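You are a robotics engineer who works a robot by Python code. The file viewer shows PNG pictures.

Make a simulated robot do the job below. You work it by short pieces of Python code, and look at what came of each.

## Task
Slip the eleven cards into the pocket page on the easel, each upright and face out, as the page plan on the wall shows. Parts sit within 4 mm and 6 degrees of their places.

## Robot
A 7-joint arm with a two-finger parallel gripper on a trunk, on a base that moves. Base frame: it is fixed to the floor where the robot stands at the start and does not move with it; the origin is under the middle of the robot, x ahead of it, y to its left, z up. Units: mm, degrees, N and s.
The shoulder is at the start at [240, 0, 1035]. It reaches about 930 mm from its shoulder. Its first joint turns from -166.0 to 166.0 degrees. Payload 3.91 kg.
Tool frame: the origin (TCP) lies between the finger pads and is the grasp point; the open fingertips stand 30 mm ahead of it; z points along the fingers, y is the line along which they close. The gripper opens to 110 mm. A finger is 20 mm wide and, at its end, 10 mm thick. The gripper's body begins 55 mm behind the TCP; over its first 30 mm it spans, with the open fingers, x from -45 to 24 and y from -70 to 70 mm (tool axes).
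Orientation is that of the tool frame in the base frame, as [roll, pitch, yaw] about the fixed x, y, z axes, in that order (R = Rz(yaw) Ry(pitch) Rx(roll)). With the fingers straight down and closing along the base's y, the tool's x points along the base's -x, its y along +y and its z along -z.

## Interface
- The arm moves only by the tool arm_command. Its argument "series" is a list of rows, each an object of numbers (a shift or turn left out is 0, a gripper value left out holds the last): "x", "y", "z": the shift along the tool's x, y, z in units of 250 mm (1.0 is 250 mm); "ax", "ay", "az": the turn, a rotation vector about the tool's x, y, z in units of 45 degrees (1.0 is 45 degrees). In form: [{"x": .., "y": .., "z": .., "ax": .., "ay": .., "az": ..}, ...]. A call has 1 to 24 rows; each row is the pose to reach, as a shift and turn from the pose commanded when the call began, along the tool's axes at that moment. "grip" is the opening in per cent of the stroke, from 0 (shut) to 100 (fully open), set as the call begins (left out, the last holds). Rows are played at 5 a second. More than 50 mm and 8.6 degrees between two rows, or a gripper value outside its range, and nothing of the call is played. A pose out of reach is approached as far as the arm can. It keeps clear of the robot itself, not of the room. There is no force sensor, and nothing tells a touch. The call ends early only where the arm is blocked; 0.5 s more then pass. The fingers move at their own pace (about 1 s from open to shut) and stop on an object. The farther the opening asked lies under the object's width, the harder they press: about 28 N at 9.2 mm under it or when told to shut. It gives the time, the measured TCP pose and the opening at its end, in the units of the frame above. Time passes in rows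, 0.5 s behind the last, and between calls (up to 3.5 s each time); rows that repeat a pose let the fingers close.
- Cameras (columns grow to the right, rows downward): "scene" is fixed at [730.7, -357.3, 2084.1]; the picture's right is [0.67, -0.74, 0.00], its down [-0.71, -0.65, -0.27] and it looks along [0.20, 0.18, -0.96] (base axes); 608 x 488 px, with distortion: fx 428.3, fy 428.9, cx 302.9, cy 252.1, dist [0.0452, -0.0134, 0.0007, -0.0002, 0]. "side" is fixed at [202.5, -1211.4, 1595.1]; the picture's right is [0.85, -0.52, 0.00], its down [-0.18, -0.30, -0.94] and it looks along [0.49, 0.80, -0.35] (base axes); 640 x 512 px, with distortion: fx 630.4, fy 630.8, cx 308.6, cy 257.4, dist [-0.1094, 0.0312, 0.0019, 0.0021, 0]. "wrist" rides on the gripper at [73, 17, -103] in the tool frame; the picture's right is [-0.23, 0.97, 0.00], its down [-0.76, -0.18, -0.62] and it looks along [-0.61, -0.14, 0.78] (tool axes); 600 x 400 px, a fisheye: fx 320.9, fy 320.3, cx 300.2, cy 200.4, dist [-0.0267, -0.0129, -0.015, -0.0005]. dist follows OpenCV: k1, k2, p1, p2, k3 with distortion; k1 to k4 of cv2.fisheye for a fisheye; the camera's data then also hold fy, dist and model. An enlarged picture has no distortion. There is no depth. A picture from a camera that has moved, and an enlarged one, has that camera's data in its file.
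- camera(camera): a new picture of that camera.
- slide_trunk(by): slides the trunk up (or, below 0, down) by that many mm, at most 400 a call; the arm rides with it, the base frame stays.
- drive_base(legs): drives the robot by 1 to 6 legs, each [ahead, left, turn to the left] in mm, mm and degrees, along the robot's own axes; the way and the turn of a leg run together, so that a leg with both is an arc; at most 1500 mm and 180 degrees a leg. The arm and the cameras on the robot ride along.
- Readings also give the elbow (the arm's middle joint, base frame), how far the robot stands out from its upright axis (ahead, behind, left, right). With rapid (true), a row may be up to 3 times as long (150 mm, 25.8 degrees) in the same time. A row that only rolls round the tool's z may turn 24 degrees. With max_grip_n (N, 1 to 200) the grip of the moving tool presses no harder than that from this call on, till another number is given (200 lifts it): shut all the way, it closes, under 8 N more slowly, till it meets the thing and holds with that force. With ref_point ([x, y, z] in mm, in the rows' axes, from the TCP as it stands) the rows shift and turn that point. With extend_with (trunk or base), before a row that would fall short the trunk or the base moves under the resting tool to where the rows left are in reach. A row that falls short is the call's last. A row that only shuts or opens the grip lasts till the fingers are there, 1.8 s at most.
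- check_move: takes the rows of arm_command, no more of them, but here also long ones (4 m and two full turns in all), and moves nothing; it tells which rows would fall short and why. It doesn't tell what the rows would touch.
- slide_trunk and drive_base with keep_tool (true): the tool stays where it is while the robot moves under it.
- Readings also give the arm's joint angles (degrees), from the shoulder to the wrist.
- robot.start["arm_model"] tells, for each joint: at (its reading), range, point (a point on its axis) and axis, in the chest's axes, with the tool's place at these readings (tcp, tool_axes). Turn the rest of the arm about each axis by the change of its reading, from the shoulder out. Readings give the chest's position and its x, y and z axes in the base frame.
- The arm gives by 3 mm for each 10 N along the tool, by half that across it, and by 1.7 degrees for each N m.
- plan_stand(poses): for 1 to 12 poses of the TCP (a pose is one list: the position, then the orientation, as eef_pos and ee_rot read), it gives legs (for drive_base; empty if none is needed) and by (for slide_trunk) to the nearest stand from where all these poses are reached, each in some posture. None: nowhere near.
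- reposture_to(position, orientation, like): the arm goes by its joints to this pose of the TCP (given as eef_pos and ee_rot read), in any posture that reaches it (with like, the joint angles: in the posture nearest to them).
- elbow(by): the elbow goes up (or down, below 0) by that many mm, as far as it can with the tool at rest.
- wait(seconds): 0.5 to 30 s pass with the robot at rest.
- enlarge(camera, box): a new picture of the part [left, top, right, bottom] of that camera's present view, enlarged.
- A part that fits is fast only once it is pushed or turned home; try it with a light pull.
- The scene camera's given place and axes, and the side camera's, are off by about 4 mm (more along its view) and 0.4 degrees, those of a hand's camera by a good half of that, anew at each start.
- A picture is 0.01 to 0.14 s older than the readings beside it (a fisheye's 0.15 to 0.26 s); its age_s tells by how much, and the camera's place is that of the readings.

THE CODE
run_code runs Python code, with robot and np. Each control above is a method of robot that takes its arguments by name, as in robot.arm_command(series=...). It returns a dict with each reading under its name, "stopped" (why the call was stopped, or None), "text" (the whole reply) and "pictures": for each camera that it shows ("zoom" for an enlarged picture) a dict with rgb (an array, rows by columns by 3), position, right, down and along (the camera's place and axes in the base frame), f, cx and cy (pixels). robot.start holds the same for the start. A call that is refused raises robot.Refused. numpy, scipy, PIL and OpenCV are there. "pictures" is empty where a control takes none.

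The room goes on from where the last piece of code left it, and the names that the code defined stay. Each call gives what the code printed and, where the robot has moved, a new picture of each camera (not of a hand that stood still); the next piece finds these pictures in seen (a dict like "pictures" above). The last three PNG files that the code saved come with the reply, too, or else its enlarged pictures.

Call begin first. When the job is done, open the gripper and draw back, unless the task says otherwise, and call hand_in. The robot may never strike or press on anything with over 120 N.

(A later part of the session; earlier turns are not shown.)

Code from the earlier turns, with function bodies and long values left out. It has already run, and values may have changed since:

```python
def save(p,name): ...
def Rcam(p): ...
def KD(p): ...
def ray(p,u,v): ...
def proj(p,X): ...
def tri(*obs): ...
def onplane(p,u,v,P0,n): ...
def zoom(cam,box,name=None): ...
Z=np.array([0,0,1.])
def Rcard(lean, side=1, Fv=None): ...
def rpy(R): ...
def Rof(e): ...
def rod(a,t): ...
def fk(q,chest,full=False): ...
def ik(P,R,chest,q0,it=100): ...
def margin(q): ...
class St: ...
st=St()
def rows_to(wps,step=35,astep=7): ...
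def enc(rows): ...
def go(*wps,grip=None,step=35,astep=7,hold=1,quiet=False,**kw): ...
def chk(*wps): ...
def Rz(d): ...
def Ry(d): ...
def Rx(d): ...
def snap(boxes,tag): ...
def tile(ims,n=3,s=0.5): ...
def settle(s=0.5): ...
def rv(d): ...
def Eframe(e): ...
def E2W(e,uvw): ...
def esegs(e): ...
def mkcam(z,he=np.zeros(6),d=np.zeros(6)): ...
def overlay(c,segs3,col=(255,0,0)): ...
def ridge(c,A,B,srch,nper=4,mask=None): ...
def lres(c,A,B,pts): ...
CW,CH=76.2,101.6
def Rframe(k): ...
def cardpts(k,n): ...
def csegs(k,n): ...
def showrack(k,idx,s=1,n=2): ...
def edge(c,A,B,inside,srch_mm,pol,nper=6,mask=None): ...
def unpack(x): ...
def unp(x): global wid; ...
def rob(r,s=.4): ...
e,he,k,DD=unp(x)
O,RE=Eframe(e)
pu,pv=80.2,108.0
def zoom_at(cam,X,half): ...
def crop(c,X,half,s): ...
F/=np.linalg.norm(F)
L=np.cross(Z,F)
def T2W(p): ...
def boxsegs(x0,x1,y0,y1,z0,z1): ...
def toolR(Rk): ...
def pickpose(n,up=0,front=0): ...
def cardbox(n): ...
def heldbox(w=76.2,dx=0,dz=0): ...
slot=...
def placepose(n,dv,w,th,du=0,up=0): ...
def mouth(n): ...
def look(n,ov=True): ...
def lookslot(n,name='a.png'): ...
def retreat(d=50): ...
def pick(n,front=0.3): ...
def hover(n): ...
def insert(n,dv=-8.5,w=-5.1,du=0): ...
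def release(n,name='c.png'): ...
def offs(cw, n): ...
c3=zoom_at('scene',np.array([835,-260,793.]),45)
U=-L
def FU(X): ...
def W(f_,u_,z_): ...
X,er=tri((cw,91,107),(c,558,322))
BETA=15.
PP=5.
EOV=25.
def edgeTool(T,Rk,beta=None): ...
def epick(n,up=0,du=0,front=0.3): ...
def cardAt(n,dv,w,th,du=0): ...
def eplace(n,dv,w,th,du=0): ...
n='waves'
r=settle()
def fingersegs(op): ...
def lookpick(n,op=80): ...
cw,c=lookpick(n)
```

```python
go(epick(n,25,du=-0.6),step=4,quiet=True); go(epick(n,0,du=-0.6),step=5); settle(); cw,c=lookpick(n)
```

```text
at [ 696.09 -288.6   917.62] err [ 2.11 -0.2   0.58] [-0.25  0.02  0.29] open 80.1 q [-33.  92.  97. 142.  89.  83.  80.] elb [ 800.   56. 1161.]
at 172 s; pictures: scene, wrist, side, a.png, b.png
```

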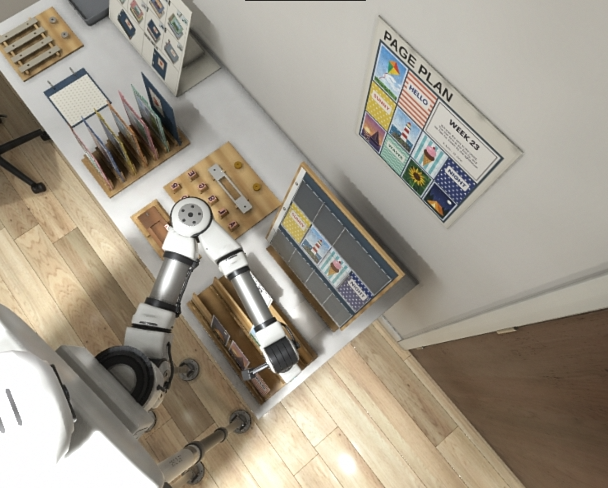

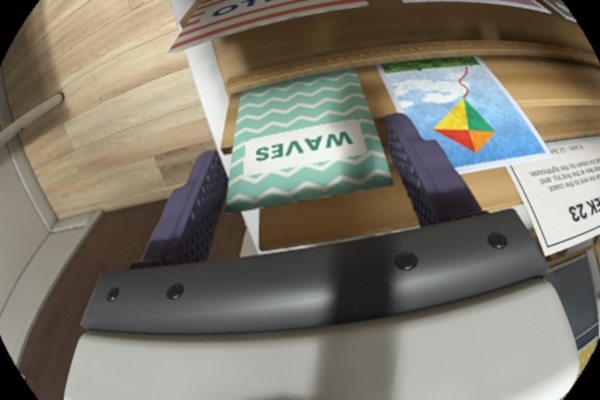

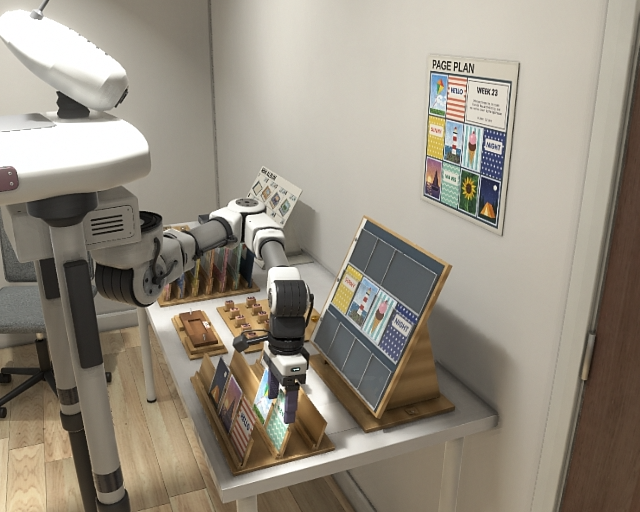

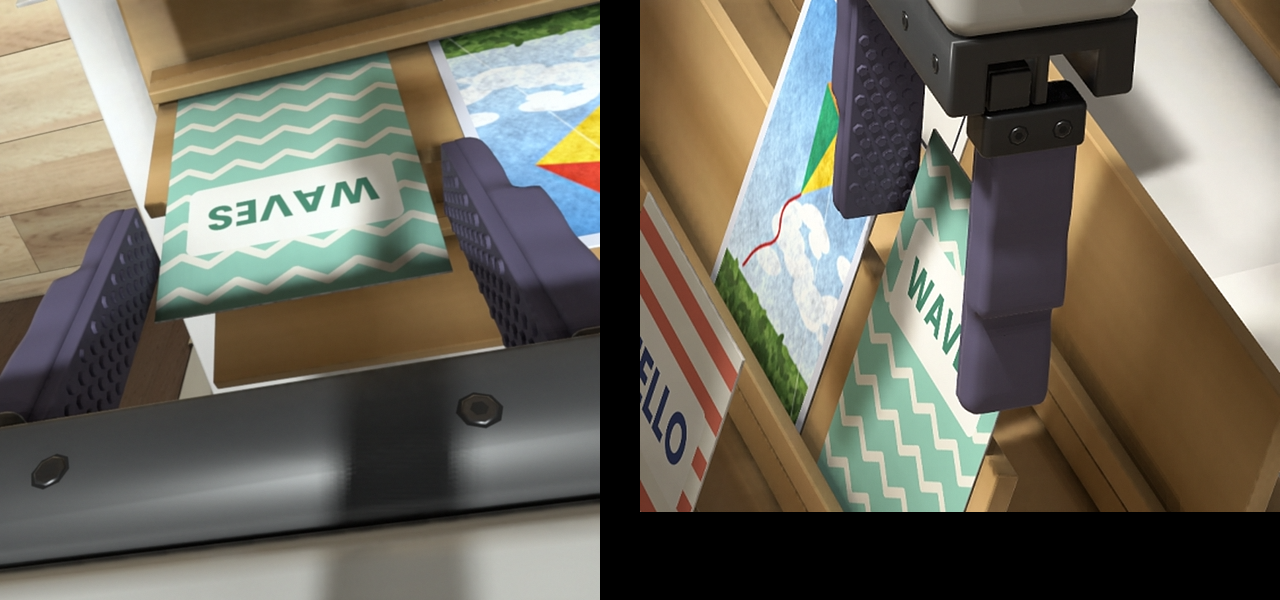

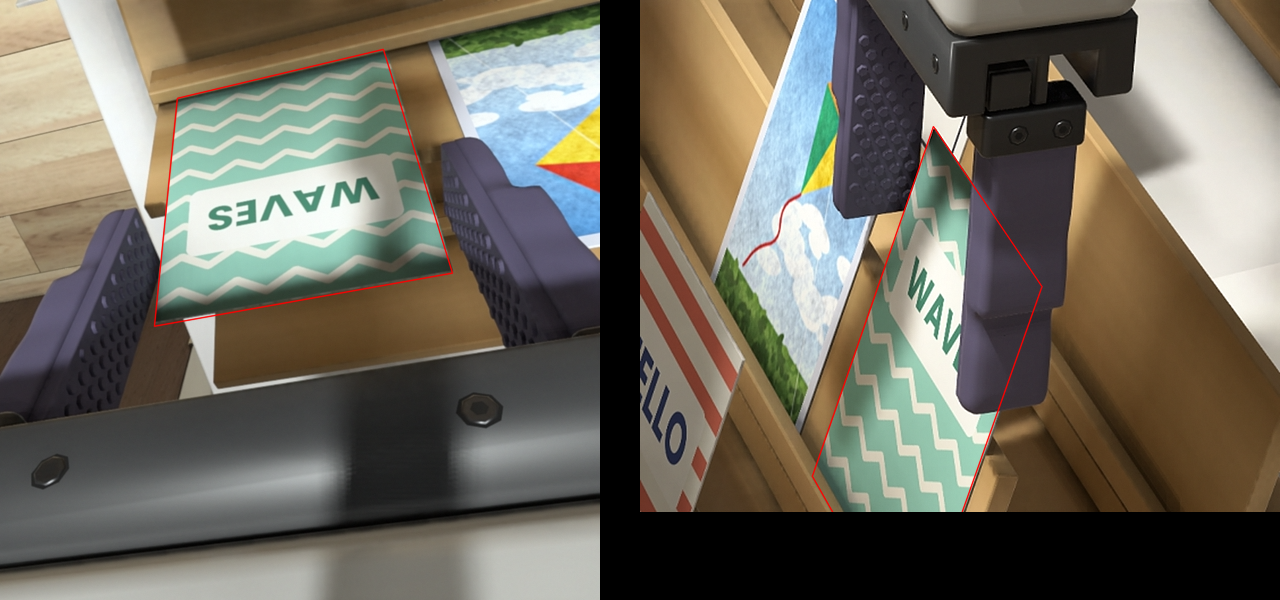

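```python
r=go(grip=66,max_grip_n=6,hold=6); r=settle(); print(r['opening'])
cw,c=lookpick(n); save(tile([overlay(cw,cardbox(n)),overlay(c,cardbox(n))],2,1),'c.png')
go(epick(n,6,du=-0.6),step=3); r=settle(1); print(r['opening'])
def eheld():
    b=np.radians(BETA); t_=np.array([-np.sin(b),0,-np.cos(b)]); n_=np.array([np.cos(b),0,-np.sin(b)]); r_=np.array([0,-1.,0])
    T=np.array([-10,0,30.])+t_*EOV+n_*PP
    return T2W(T),st.R@np.array([r_,t_,n_]).T
def boxof(T,Rk,w=76.2):
    c_=[T+Rk@p for p in ([-w/2,0,0],[w/2,0,0],[w/2,-CH,0],[-w/2,-CH,0])]
    return [(c_[i],c_[(i+1)%4]) for i in range(4)]
cw,c=lookpick(n); save(tile([overlay(cw,boxof(*eheld())),overlay(c,boxof(*eheld()))],2,1),'b.png')
```

```text
at [ 696.09 -288.6   917.62] err [ 2.01 -0.3   0.68] [-0.15  0.   -0.11] open 75.7 q [-33.  92.  97. 142.  89.  83.  80.] elb [ 799.   54. 1162.]
75.7
at [ 698.12 -288.92  923.26] err [1.18 0.72 0.64] [-0.15  0.   -0.11] open 75.7 q [-33.  91.  97. 142.  90.  84.  81.] elb [ 797.   57. 1165.]
75.7
at 176 s; pictures: scene, wrist, side, c.png, a.png, b.png
```

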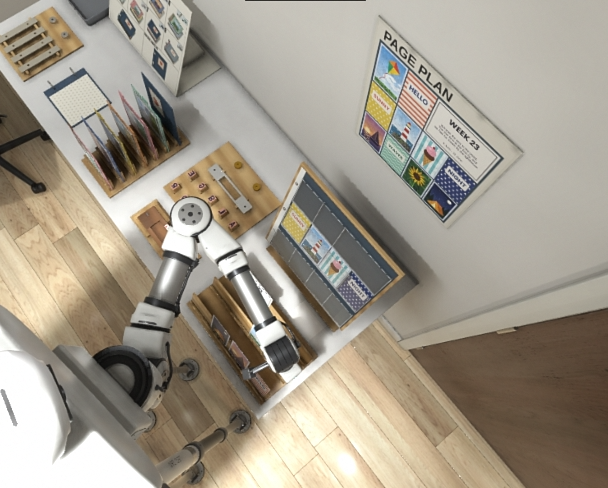

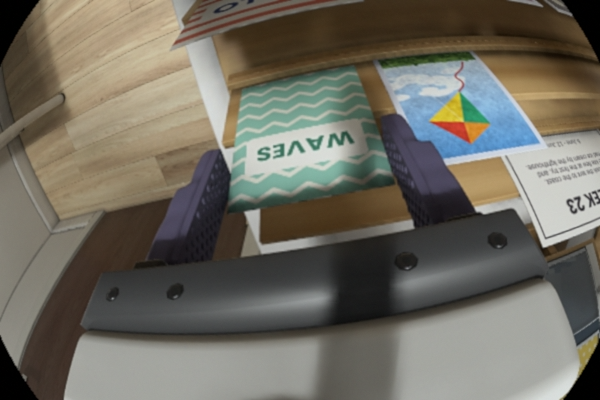

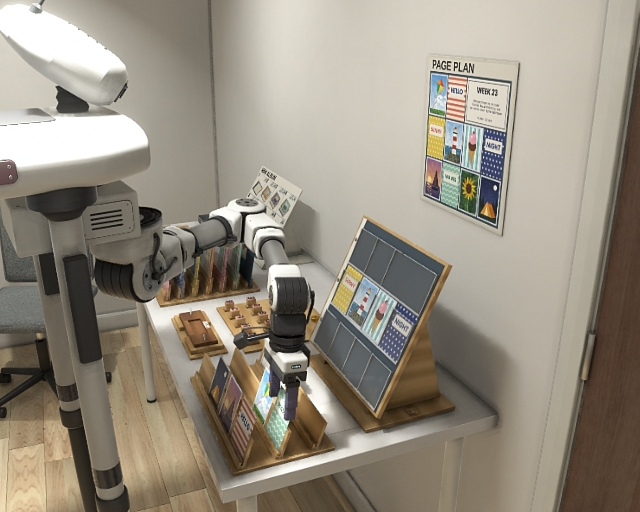

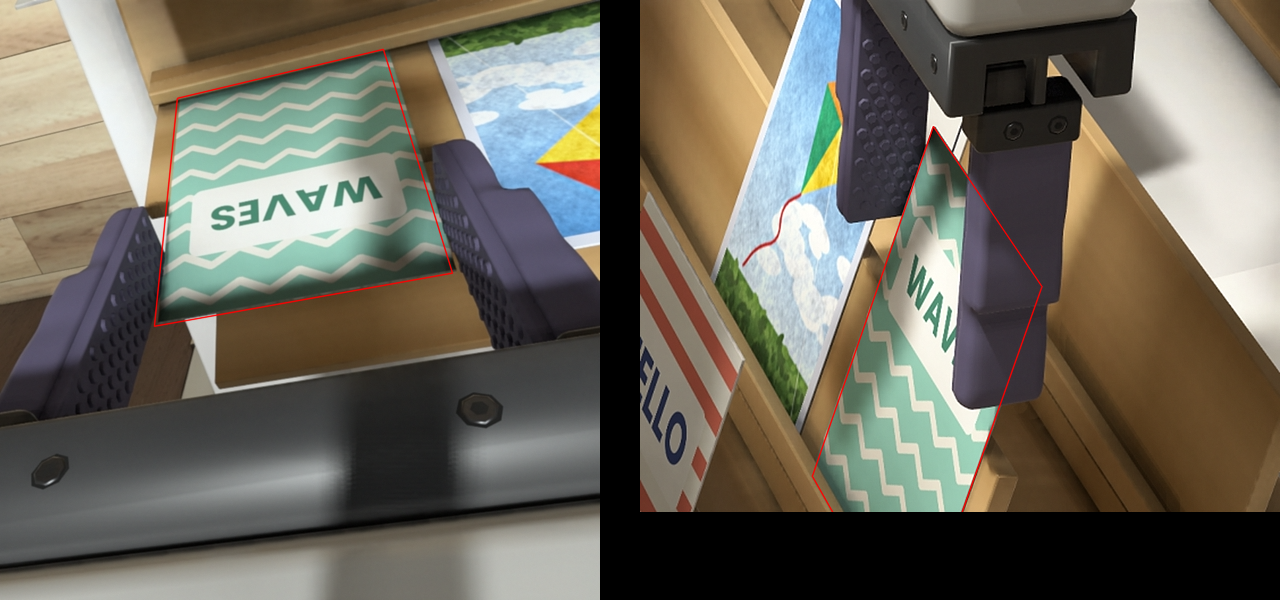

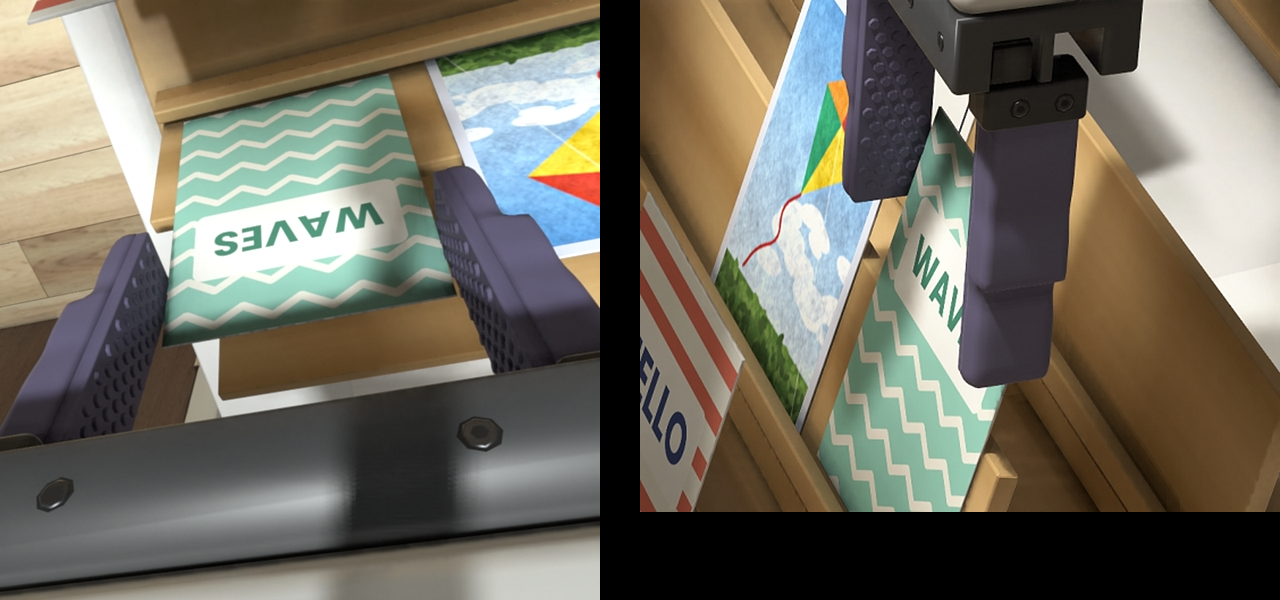

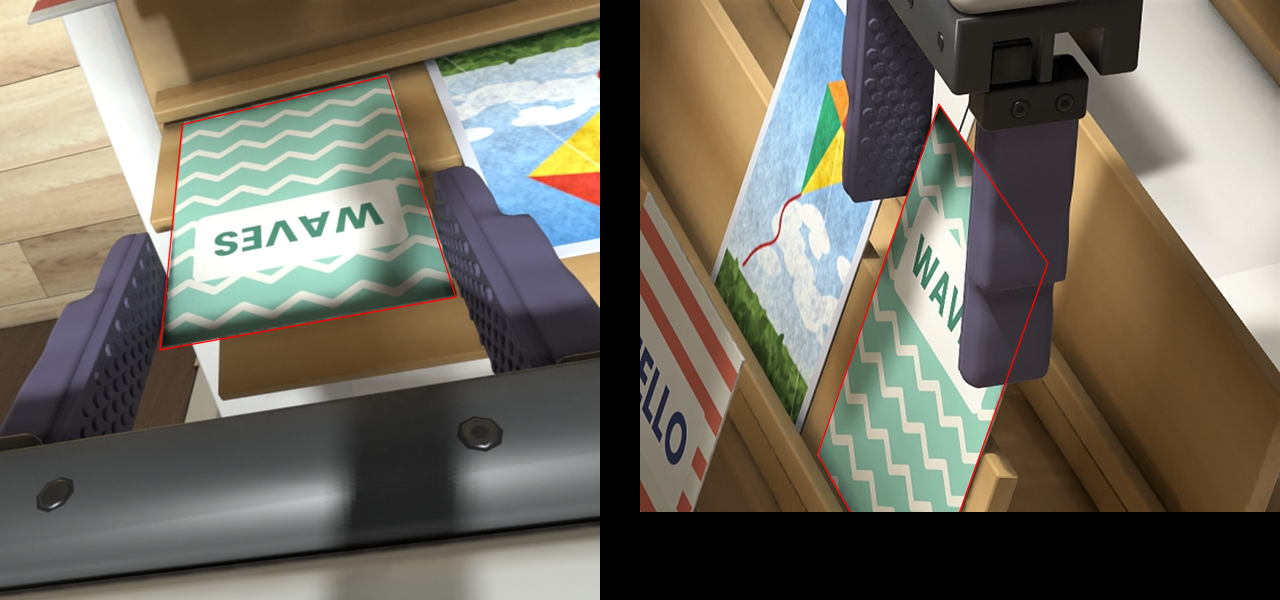

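```python
go(epick(n,20,du=-0.6),step=5,quiet=True); go(epick(n,135,du=-0.6),step=20); 
go(eplace(n,15,40,10),step=20,astep=4); go(eplace(n,8,6,10),step=8); r=settle(); print(r['opening'],r['trunk travel left (down, up)'])
def elook(n):
    i,j=slot[n]; v=(1-i)*pv
    cw=zoom_at('wrist',E2W(e,(j*pu,v+10,-3)),80); c=zoom_at('side',E2W(e,(j*pu,v+8,0)),32)
    hb=boxof(*eheld())
    a=overlay(dict(cw,rgb=overlay(cw,mouth(n),(0,255,0))),hb); b=overlay(dict(c,rgb=overlay(c,mouth(n),(0,255,0))),hb)
    save(tile([cw,c] ,2,1),'a.png'); save(tile([a,b],2,1),'b.png'); return cw,c
cw,c=elook(n)
```

```text
at [ 741.75 -295.77 1044.46] err [ 2.15 -2.83 -0.76] [-0.15  0.   -0.11] open 75.7 q [-34.  98.  78. 133.  71.  92.  88.] elb [ 796.   59. 1223.]
at [ 929.   -150.56 1069.67] err [1.1  0.06 0.33] [-0.06 -0.26 -0.04] open 75.7 q [-51.  99.  79. 111.  78.  97. 128.] elb [ 729.  146. 1224.]
at [ 956.52 -154.94 1048.97] err [ 1.48 -0.16  0.63] [-0.06 -0.26 -0.04] open 75.7 q [-48.  98.  82. 106.  81.  95. 130.] elb [ 742.  135. 1213.]
75.7 [-678.0, 5.0]
at 184 s; pictures: scene, wrist, side, a.png, b.png
```

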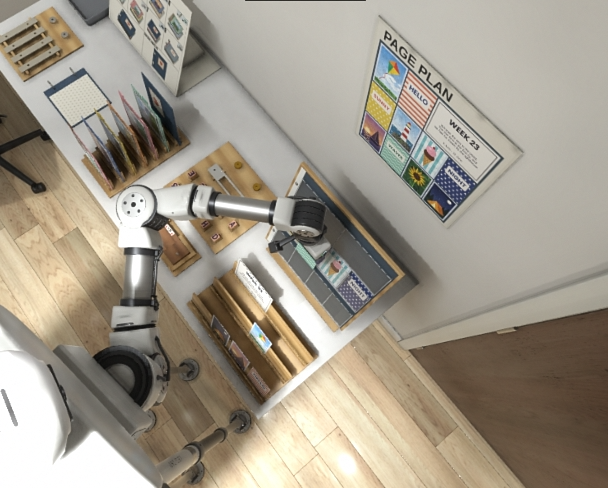

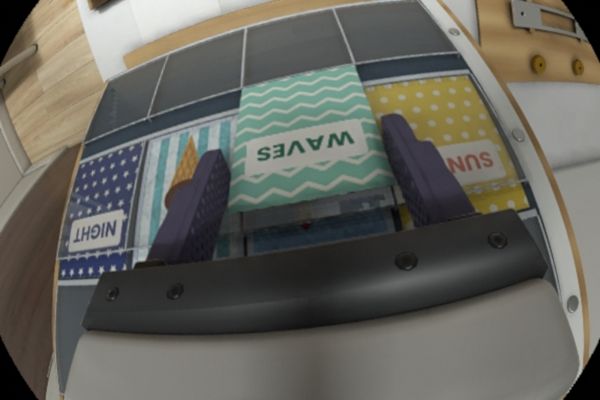

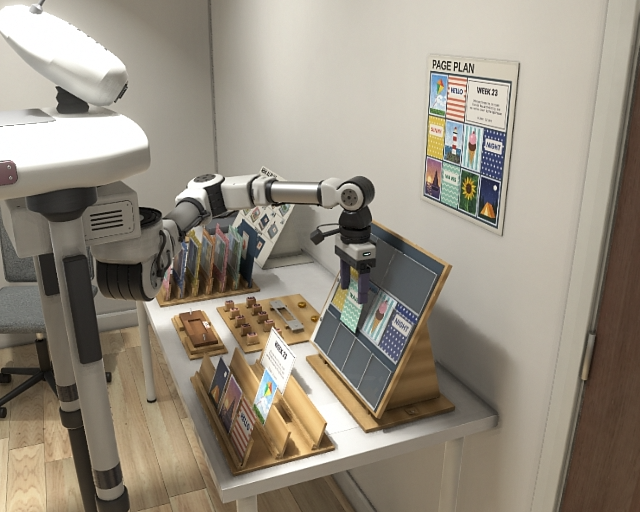

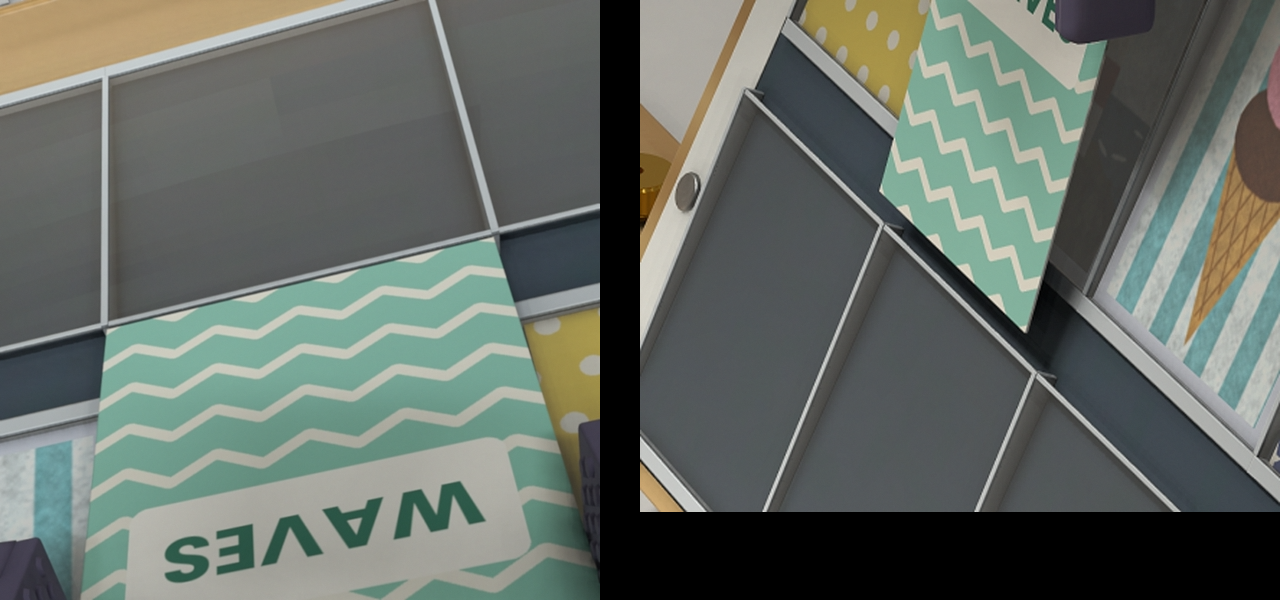

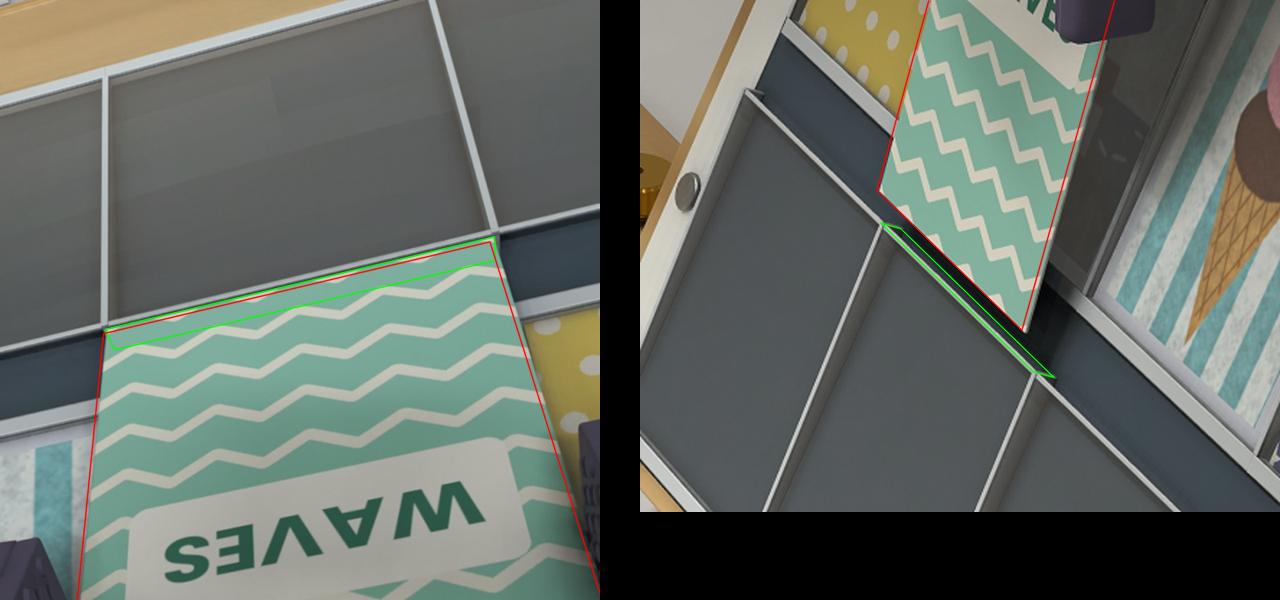

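```python
go(eplace(n,5,-3.8,10),step=2.5); r=settle(); cw,c=elook(n)
```

```text
at [ 964.05 -156.14 1042.11] err [ 1.85 -0.06  0.89] [ 0.04 -0.28  0.06] open 75.7 q [-47.  97.  83. 105.  82.  95. 131.] elb [ 746.  130. 1211.]
at 186 s; pictures: scene, wrist, side, a.png, b.png
```

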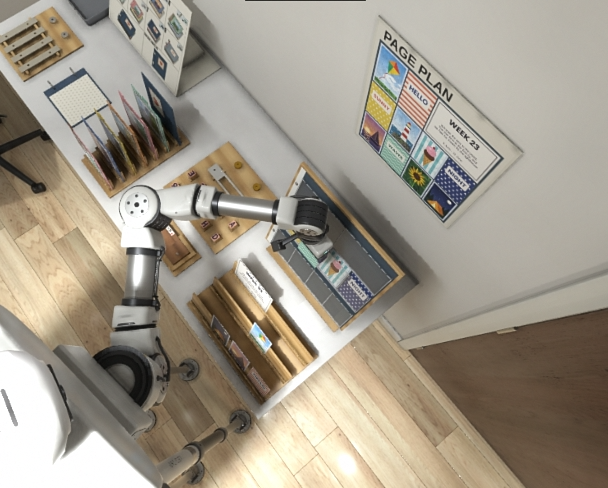

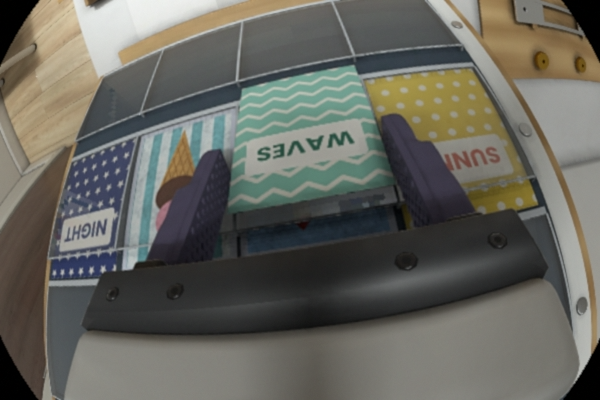

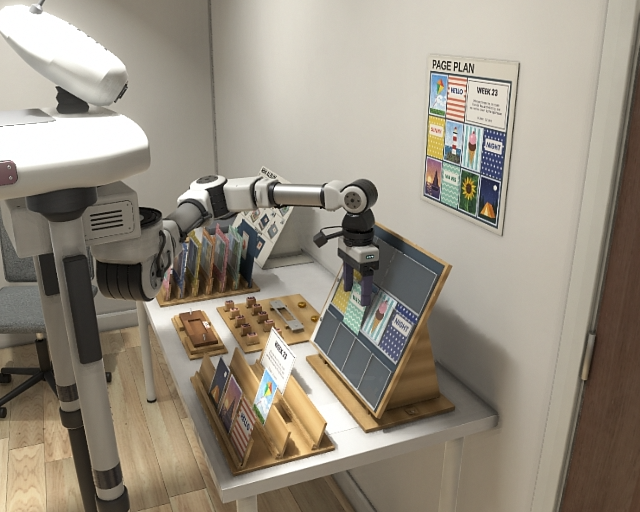

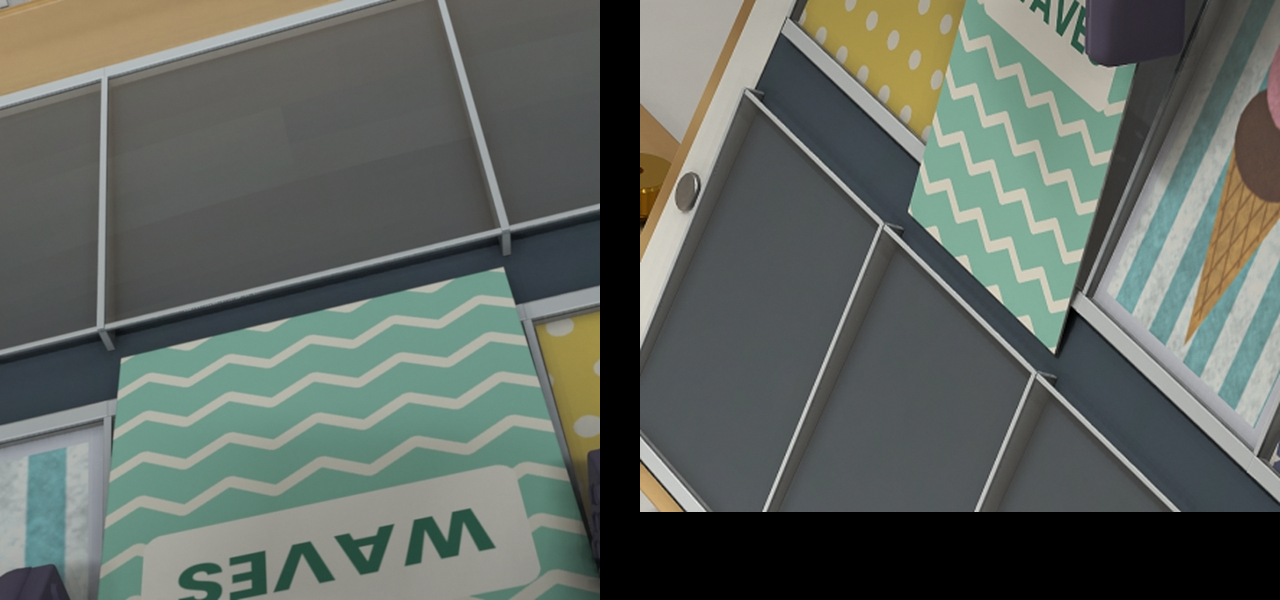

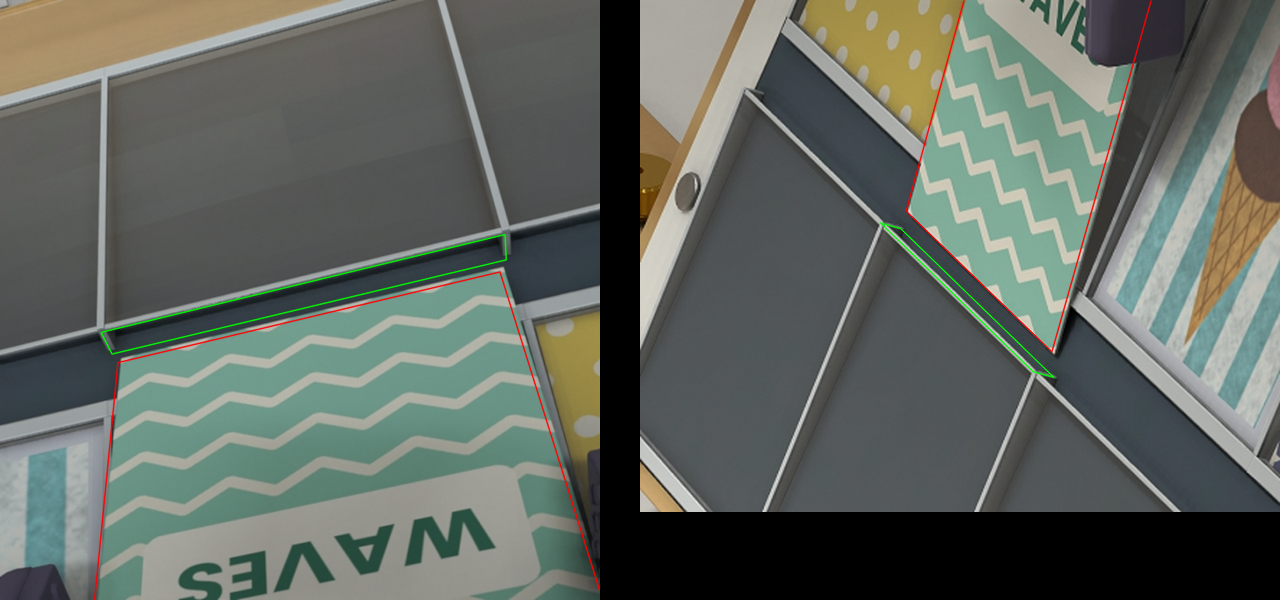

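```python
go(eplace(n,3,-4.6,10,0.3),eplace(n,-8,-4.7,10,0.3),step=2.5); go(eplace(n,-20,-4.7,8.5,0.3),step=2.5); r=settle(); print(r['opening']); cw,c=elook(n)
```

```text
at [ 959.39 -155.7  1029.95] err [ 0.31 -1.2   0.25] [ 0.12 -0.39 -0.04] open 75.7 q [-48.  96.  84. 107.  83.  94. 130.] elb [ 745.  128. 1202.]
at [ 957.04 -155.32 1018.65] err [ 0.56 -0.48 -0.25] [-0.07 -0.36  0.06] open 75.7 q [-48.  95.  85. 106.  82.  94. 130.] elb [ 744.  132. 1200.]
75.7
at 189 s; pictures: scene, wrist, side, a.png, b.png
```

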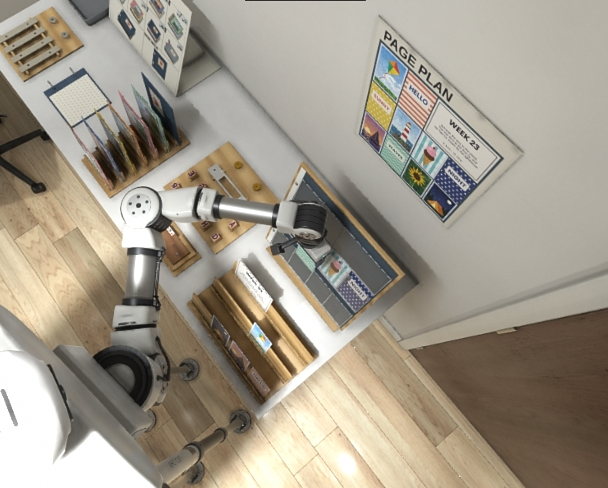

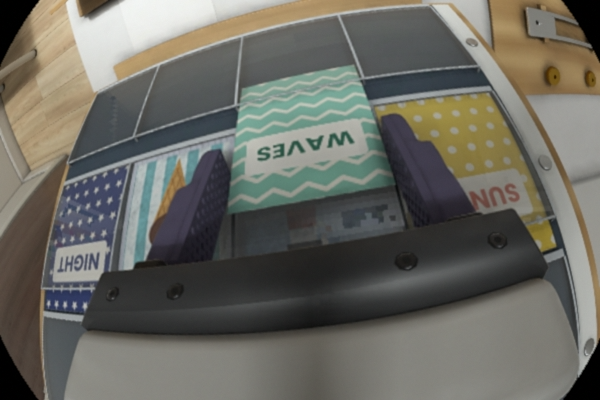

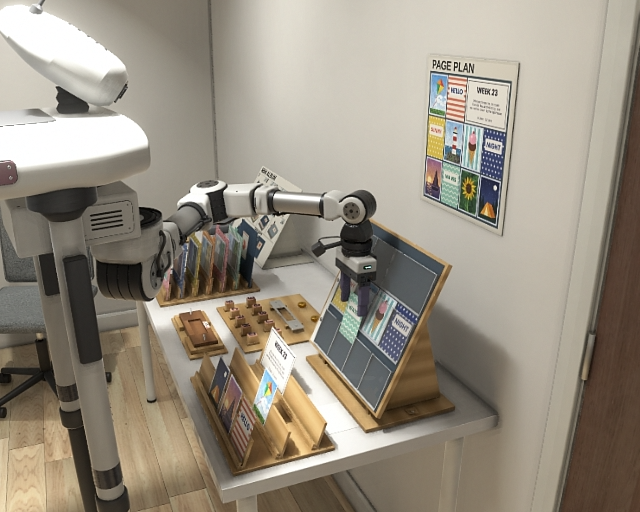

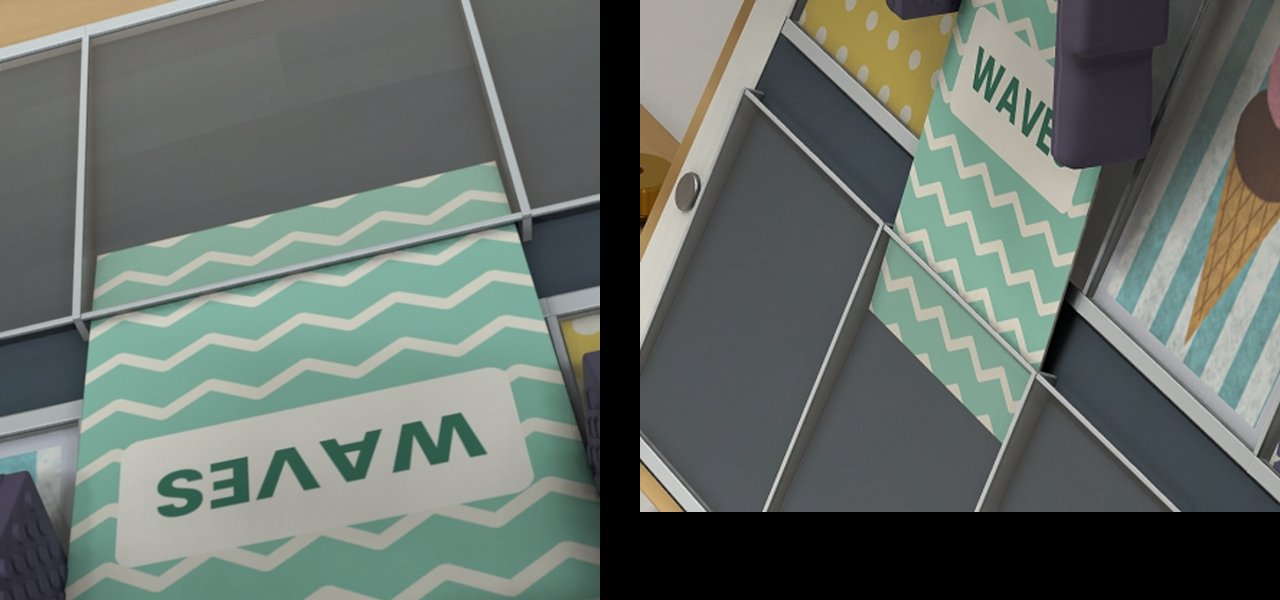

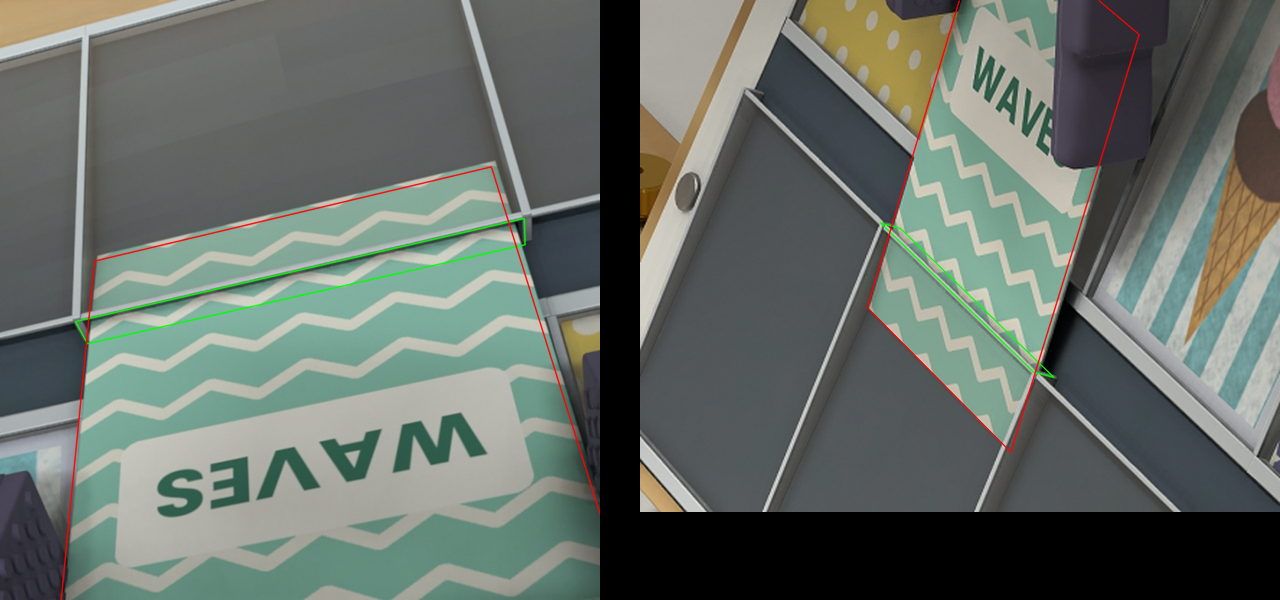

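```python
go(grip=77,hold=4); settle(1); c=lookslot(n)
```

```text
at [ 957.04 -155.32 1018.65] err [ 0.66 -0.78  0.75] [ 0.28 -0.01 -0.05] open 84.6 q [-47.  96.  85. 106.  82.  94. 130.] elb [ 746.  131. 1199.]
at 191 s; pictures: scene, wrist, side, a.png
```

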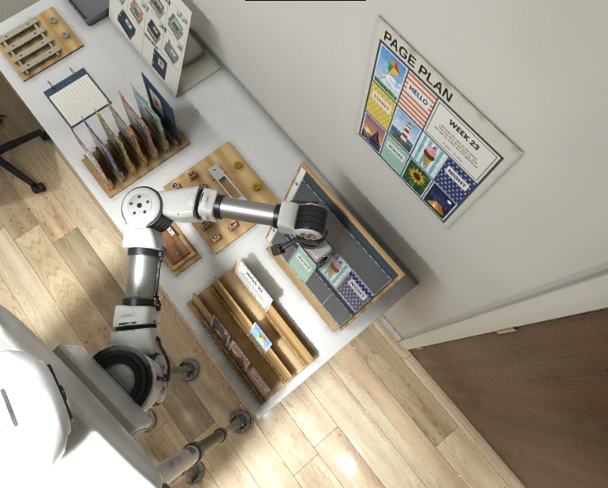

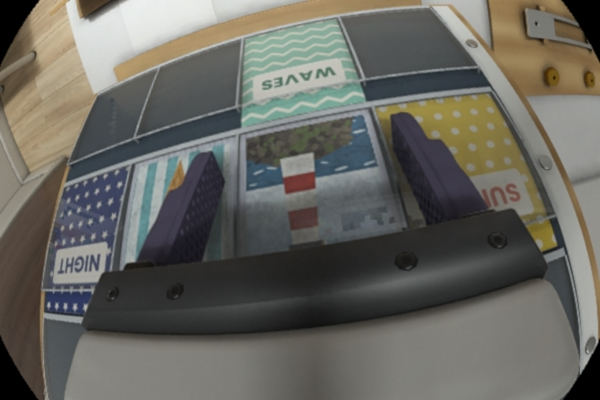

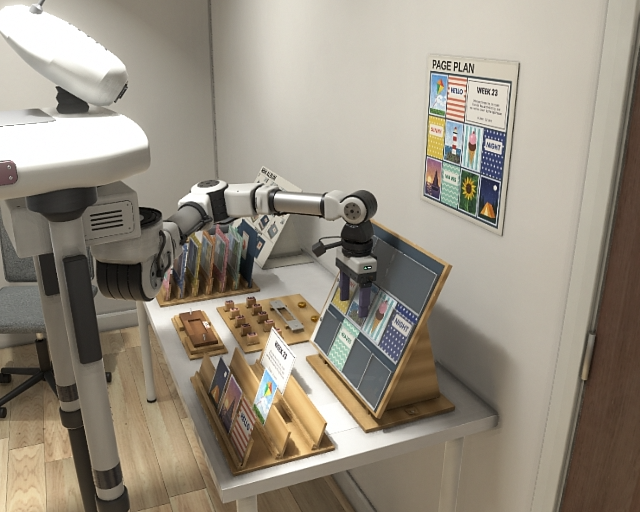

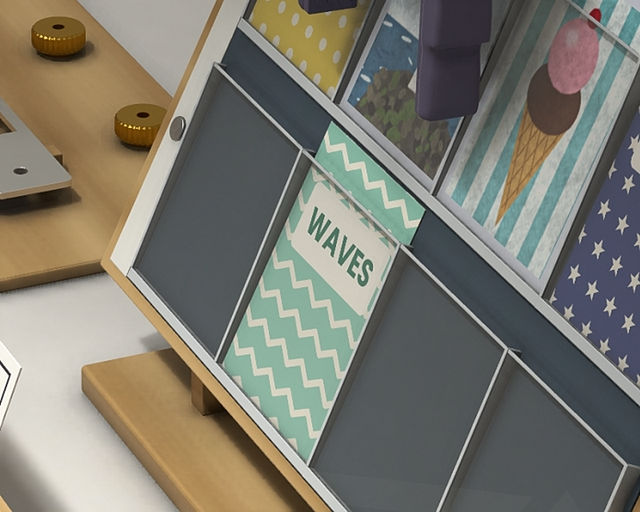

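```python
retreat(70)
q_now=np.array(st.last['joint angles']); ch_now=np.array(st.last['chest position']); print(q_now,ch_now)
def diagTool(T,Rk,psi,ov,du=0):
    # pinch across the thickness at the top edge; tool comes from the upper left by psi; camera on the right/below or as sign
    r_,t_,n_=Rk.T; p=np.radians(psi)
    z_=-t_*np.cos(p)+r_*np.sin(p); y_=n_; x_=np.cross(y_,z_)
    return T+r_*du-t_*ov-z_*30,np.array([x_,y_,z_]).T
def test(chest,poses,q=None):
    q=q_now.copy() if q is None else q
    for nm,(P,R) in poses:
        q,er=ik(P,R,chest,q); pts=fk(q,chest,True)[2]
        print('  %-10s'%nm,q.round(0),'err %.1f'%er,'marg %.0f'%margin(q),'elbow FU',FU(pts[3]).round(0))
    return q
ps=[('tent',epick('tent')),('tent_p',eplace('tent',5,-5,10)),('boat',epick('boat')),('boat_p',eplace('boat',5,-5,10)),('hello',epick('hello')),('kite',epick('kite')),('kite_h',eplace('kite',12,20,12)),('kite_p',eplace('kite',4,-5,12)),('kite_i',eplace('kite',-22,-5,8)),('hello_p',eplace('hello',4,-5,12)),('hello_i',eplace('hello',-22,-5,8))]
for dU,dF in [(-150,0),(-200,0),(-200,15)]:
    print(dU,dF); test(ch_now+U*dU+F*dF,ps)
for dU,psi in [(0,0),(0,30),(0,45),(-180,30),(-180,45),(-100,45)]:
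    print('week',dU,psi); test(ch_now+U*dU,[('pick',diagTool(*cardpts(k,'week'),psi,8)),('hov',diagTool(*cardAt('week',5,-5,14),psi,8)),('in',diagTool(*cardAt('week',-15,-5,10),psi,8)),('in2',diagTool(*cardAt('week',-35,-5,6),psi,8))],q=np.array([-45,100,85,110,70,95,30.]))
```

```text
[-54.3  97.6  80.3 117.8  77.7  96.  124.5] [ 379.4 -109.7 1162.6]
-150 0
  tent       [-37.  93. 101. 147.  94.  81.  71.] err 68.7 marg 0 elbow FU [ 764. -354. 1175.]
  tent_p     [ -6. 101.  89.  88.  80.  92. 107.] err 0.0 marg 23 elbow FU [ 842. -172. 1230.]
  boat       [-16.  93. 100. 146.  92.  80.  59.] err 0.0 marg 1 elbow FU [ 832. -235. 1174.]
  boat_p     [-40. 101.  86. 105.  79.  91. 123.] err 0.0 marg 23 elbow FU [ 751. -359. 1231.]
  hello      [  0.  92.  98. 134.  90.  80.  56.] err 0.0 marg 13 elbow FU [ 852. -136. 1171.]
  kite       [-20.  93.  99. 136.  90.  81.  74.] err 0.0 marg 11 elbow FU [ 821. -264. 1175.]
  kite_h     [-27. 115.  75.  72.  71. 109. 138.] err 0.0 marg 6 elbow FU [ 772. -280. 1322.]
  kite_p     [-25. 114.  77.  69.  73. 108. 140.] err 0.0 marg 7 elbow FU [ 781. -272. 1313.]
  kite_i     [-25. 112.  80.  69.  70. 108. 140.] err 0.0 marg 7 elbow FU [ 785. -272. 1305.]
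  hello_p    [-15. 114.  79.  66.  73. 108. 134.] err 0.0 marg 7 elbow FU [ 802. -220. 1315.]
  hello_i    [-15. 113.  82.  66.  71. 108. 134.] err 0.0 marg 7 elbow FU [ 806. -221. 1306.]
-200 0
  tent       [-24.  93. 100. 147.  93.  80.  63.] err 28.2 marg 0 elbow FU [ 811. -335. 1173.]
  tent_p     [  2. 100.  90.  81.  80.  92. 106.] err 0.0 marg 23 elbow FU [ 846. -174. 1228.]
  boat       [ -6.  92.  99. 139.  91.  80.  56.] err 0.0 marg 8 elbow FU [ 847. -228. 1172.]
  boat_p     [-33. 101.  86. 103.  79.  91. 118.] err 0.0 marg 23 elbow FU [ 776. -378. 1232.]
  hello      [  8.  92.  98. 126.  89.  80.  56.] err 0.0 marg 21 elbow FU [ 851. -137. 1169.]
  kite       [-11.  92.  98. 130.  89.  81.  71.] err 0.0 marg 17 elbow FU [ 840. -260. 1172.]
  kite_h     [-21. 115.  76.  70.  71. 109. 134.] err 0.0 marg 6 elbow FU [ 787. -299. 1323.]
  kite_p     [-19. 114.  78.  67.  73. 108. 136.] err 0.0 marg 7 elbow FU [ 795. -291. 1314.]
  kite_i     [-19. 113.  81.  68.  70. 108. 136.] err 0.0 marg 7 elbow FU [ 799. -292. 1306.]
  hello_p    [ -8. 114.  81.  62.  74. 108. 131.] err 0.0 marg 7 elbow FU [ 813. -231. 1315.]
  hello_i    [ -8. 113.  83.  62.  71. 108. 131.] err 0.0 marg 7 elbow FU [ 817. -232. 1305.]
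-200 15
  tent       [-23.  93. 101. 147.  94.  80.  60.] err 43.0 marg 0 elbow FU [ 830. -328. 1173.]
  tent_p     [  1. 101.  89.  84.  80.  92. 103.] err 0.0 marg 23 elbow FU [ 861. -179. 1229.]
  boat       [ -5.  92.  99. 141.  91.  79.  53.] err 0.0 marg 6 elbow FU [ 864. -218. 1172.]
  boat_p     [-34. 101.  86. 106.  78.  91. 116.] err 0.0 marg 23 elbow FU [ 786. -384. 1233.]
  hello      [ 10.  92.  98. 127.  89.  80.  53.] err 0.0 marg 20 elbow FU [ 865. -129. 1169.]
  kite       [-11.  92.  98. 132.  89.  80.  68.] err 0.0 marg 15 elbow FU [ 856. -256. 1172.]
  kite_h     [-23. 115.  75.  74.  70. 109. 131.] err 0.0 marg 6 elbow FU [ 796. -310. 1324.]
  kite_p     [-21. 114.  77.  72.  72. 107. 133.] err 0.0 marg 8 elbow FU [ 804. -303. 1315.]
  kite_i     [-21. 113.  80.  72.  69. 107. 133.] err 0.0 marg 8 elbow FU [ 808. -304. 1307.]
  hello_p    [-11. 114.  79.  66.  73. 107. 128.] err 0.0 marg 8 elbow FU [ 824. -244. 1316.]
  hello_i    [-10. 113.  82.  67.  70. 107. 128.] err 0.0 marg 8 elbow FU [ 828. -245. 1307.]
week 0 0
  pick       [-61.  98. 101. 121.  73.  90.  42.] err 0.0 marg 25 elbow FU [ 646. -291. 1205.]
  hov        [ -6. 121. 100.  42.  56. 115.  60.] err 3.7 marg 0 elbow FU [ 802.  -12. 1341.]
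  in         [ -4. 120. 107.  40.  51. 115.  61.] err 6.6 marg 0 elbow FU [ 807.   -3. 1335.]
  in2        [ -1. 119. 114.  38.  45. 115.  63.] err 10.9 marg 0 elbow FU [ 812.    6. 1327.]
week 0 30
  pick       [-75.  87.  98. 115.  61.  85.  56.] err 0.0 marg 30 elbow FU [ 564. -320. 1136.]
  hov        [-22. 109.  76.  54.  49. 104.  50.] err 0.0 marg 11 elbow FU [ 798. -111. 1288.]
  in         [-21. 108.  79.  53.  47. 105.  50.] err 0.0 marg 10 elbow FU [ 803. -108. 1279.]
  in2        [-20. 107.  82.  51.  45. 106.  50.] err 0.0 marg 9 elbow FU [ 807. -105. 1271.]
week 0 45
  pick       [-80.  80.  98. 111.  54.  84.  63.] err 0.0 marg 31 elbow FU [ 530. -320. 1093.]
  hov        [-28. 102.  71.  60.  44.  96.  49.] err 0.0 marg 19 elbow FU [ 788. -153. 1251.]
  in         [-28. 101.  73.  60.  43.  97.  48.] err 0.0 marg 18 elbow FU [ 792. -152. 1241.]
  in2        [-28. 100.  75.  59.  41.  98.  47.] err 0.0 marg 17 elbow FU [ 795. -150. 1233.]
week -180 30
  pick       [-56.  80.  96. 124.  69.  75.  30.] err 0.0 marg 23 elbow FU [ 672. -453. 1097.]
  hov        [ -1. 108.  74.  46.  58. 100.  39.] err 0.0 marg 15 elbow FU [ 832. -173. 1281.]
  in         [ -0. 106.  76.  44.  56. 101.  39.] err 0.0 marg 14 elbow FU [ 835. -169. 1271.]
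  in2        [  0. 105.  78.  43.  53. 102.  39.] err 0.0 marg 13 elbow FU [ 838. -166. 1262.]
week -180 45
  pick       [-65.  71.  97. 124.  67.  71.  37.] err 0.0 marg 23 elbow FU [ 616. -463. 1040.]
  hov        [-10. 100.  66.  59.  55.  88.  36.] err 0.0 marg 24 elbow FU [ 834. -231. 1238.]
  in         [-10.  98.  67.  58.  54.  89.  35.] err 0.0 marg 26 elbow FU [ 837. -230. 1227.]
  in2        [-10.  97.  69.  58.  51.  89.  35.] err 0.0 marg 26 elbow FU [ 839. -229. 1218.]
week -100 45
  pick       [-74.  74.  97. 120.  61.  77.  49.] err 0.0 marg 27 elbow FU [ 569. -405. 1061.]
  hov        [-19. 101.  68.  62.  50.  91.  41.] err 0.0 marg 23 elbow FU [ 816. -205. 1242.]
  in         [-19.  99.  69.  61.  49.  92.  40.] err 0.0 marg 23 elbow FU [ 819. -203. 1231.]
  in2        [-19.  98.  71.  61.  47.  92.  39.] err 0.0 marg 23 elbow FU [ 821. -203. 1222.]
at 193 s; pictures: scene, wrist, side
```

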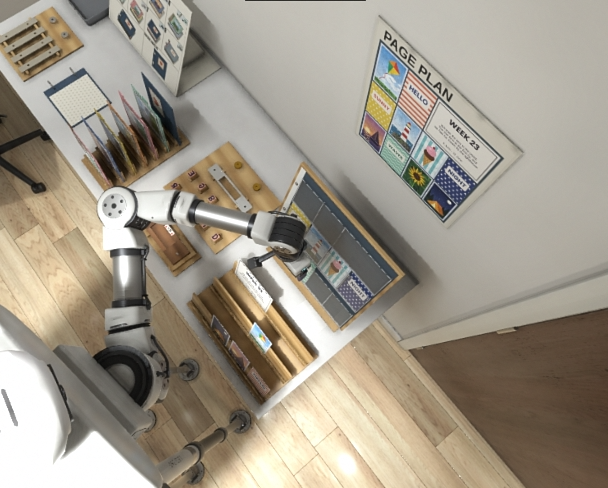

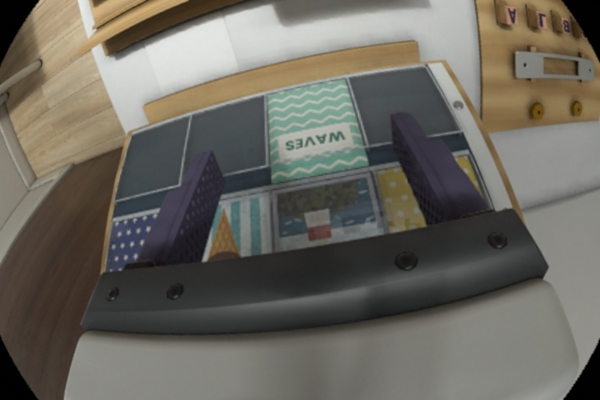

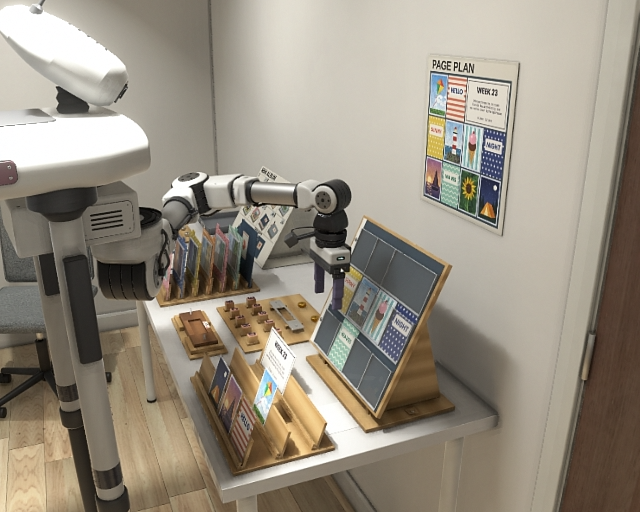

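```python
T,Rk=cardpts(k,'week')
c=zoom_at('side',T-Rk[:,1]*20,45); c3=zoom_at('scene',T-Rk[:,1]*20,40)
save(tile([c,c3],2,1),'a.png'); save(tile([overlay(c,cardbox('week')),overlay(c3,cardbox('week'))],2,1),'b.png')
```

```text
at 193 s; pictures: a.png, b.png
```

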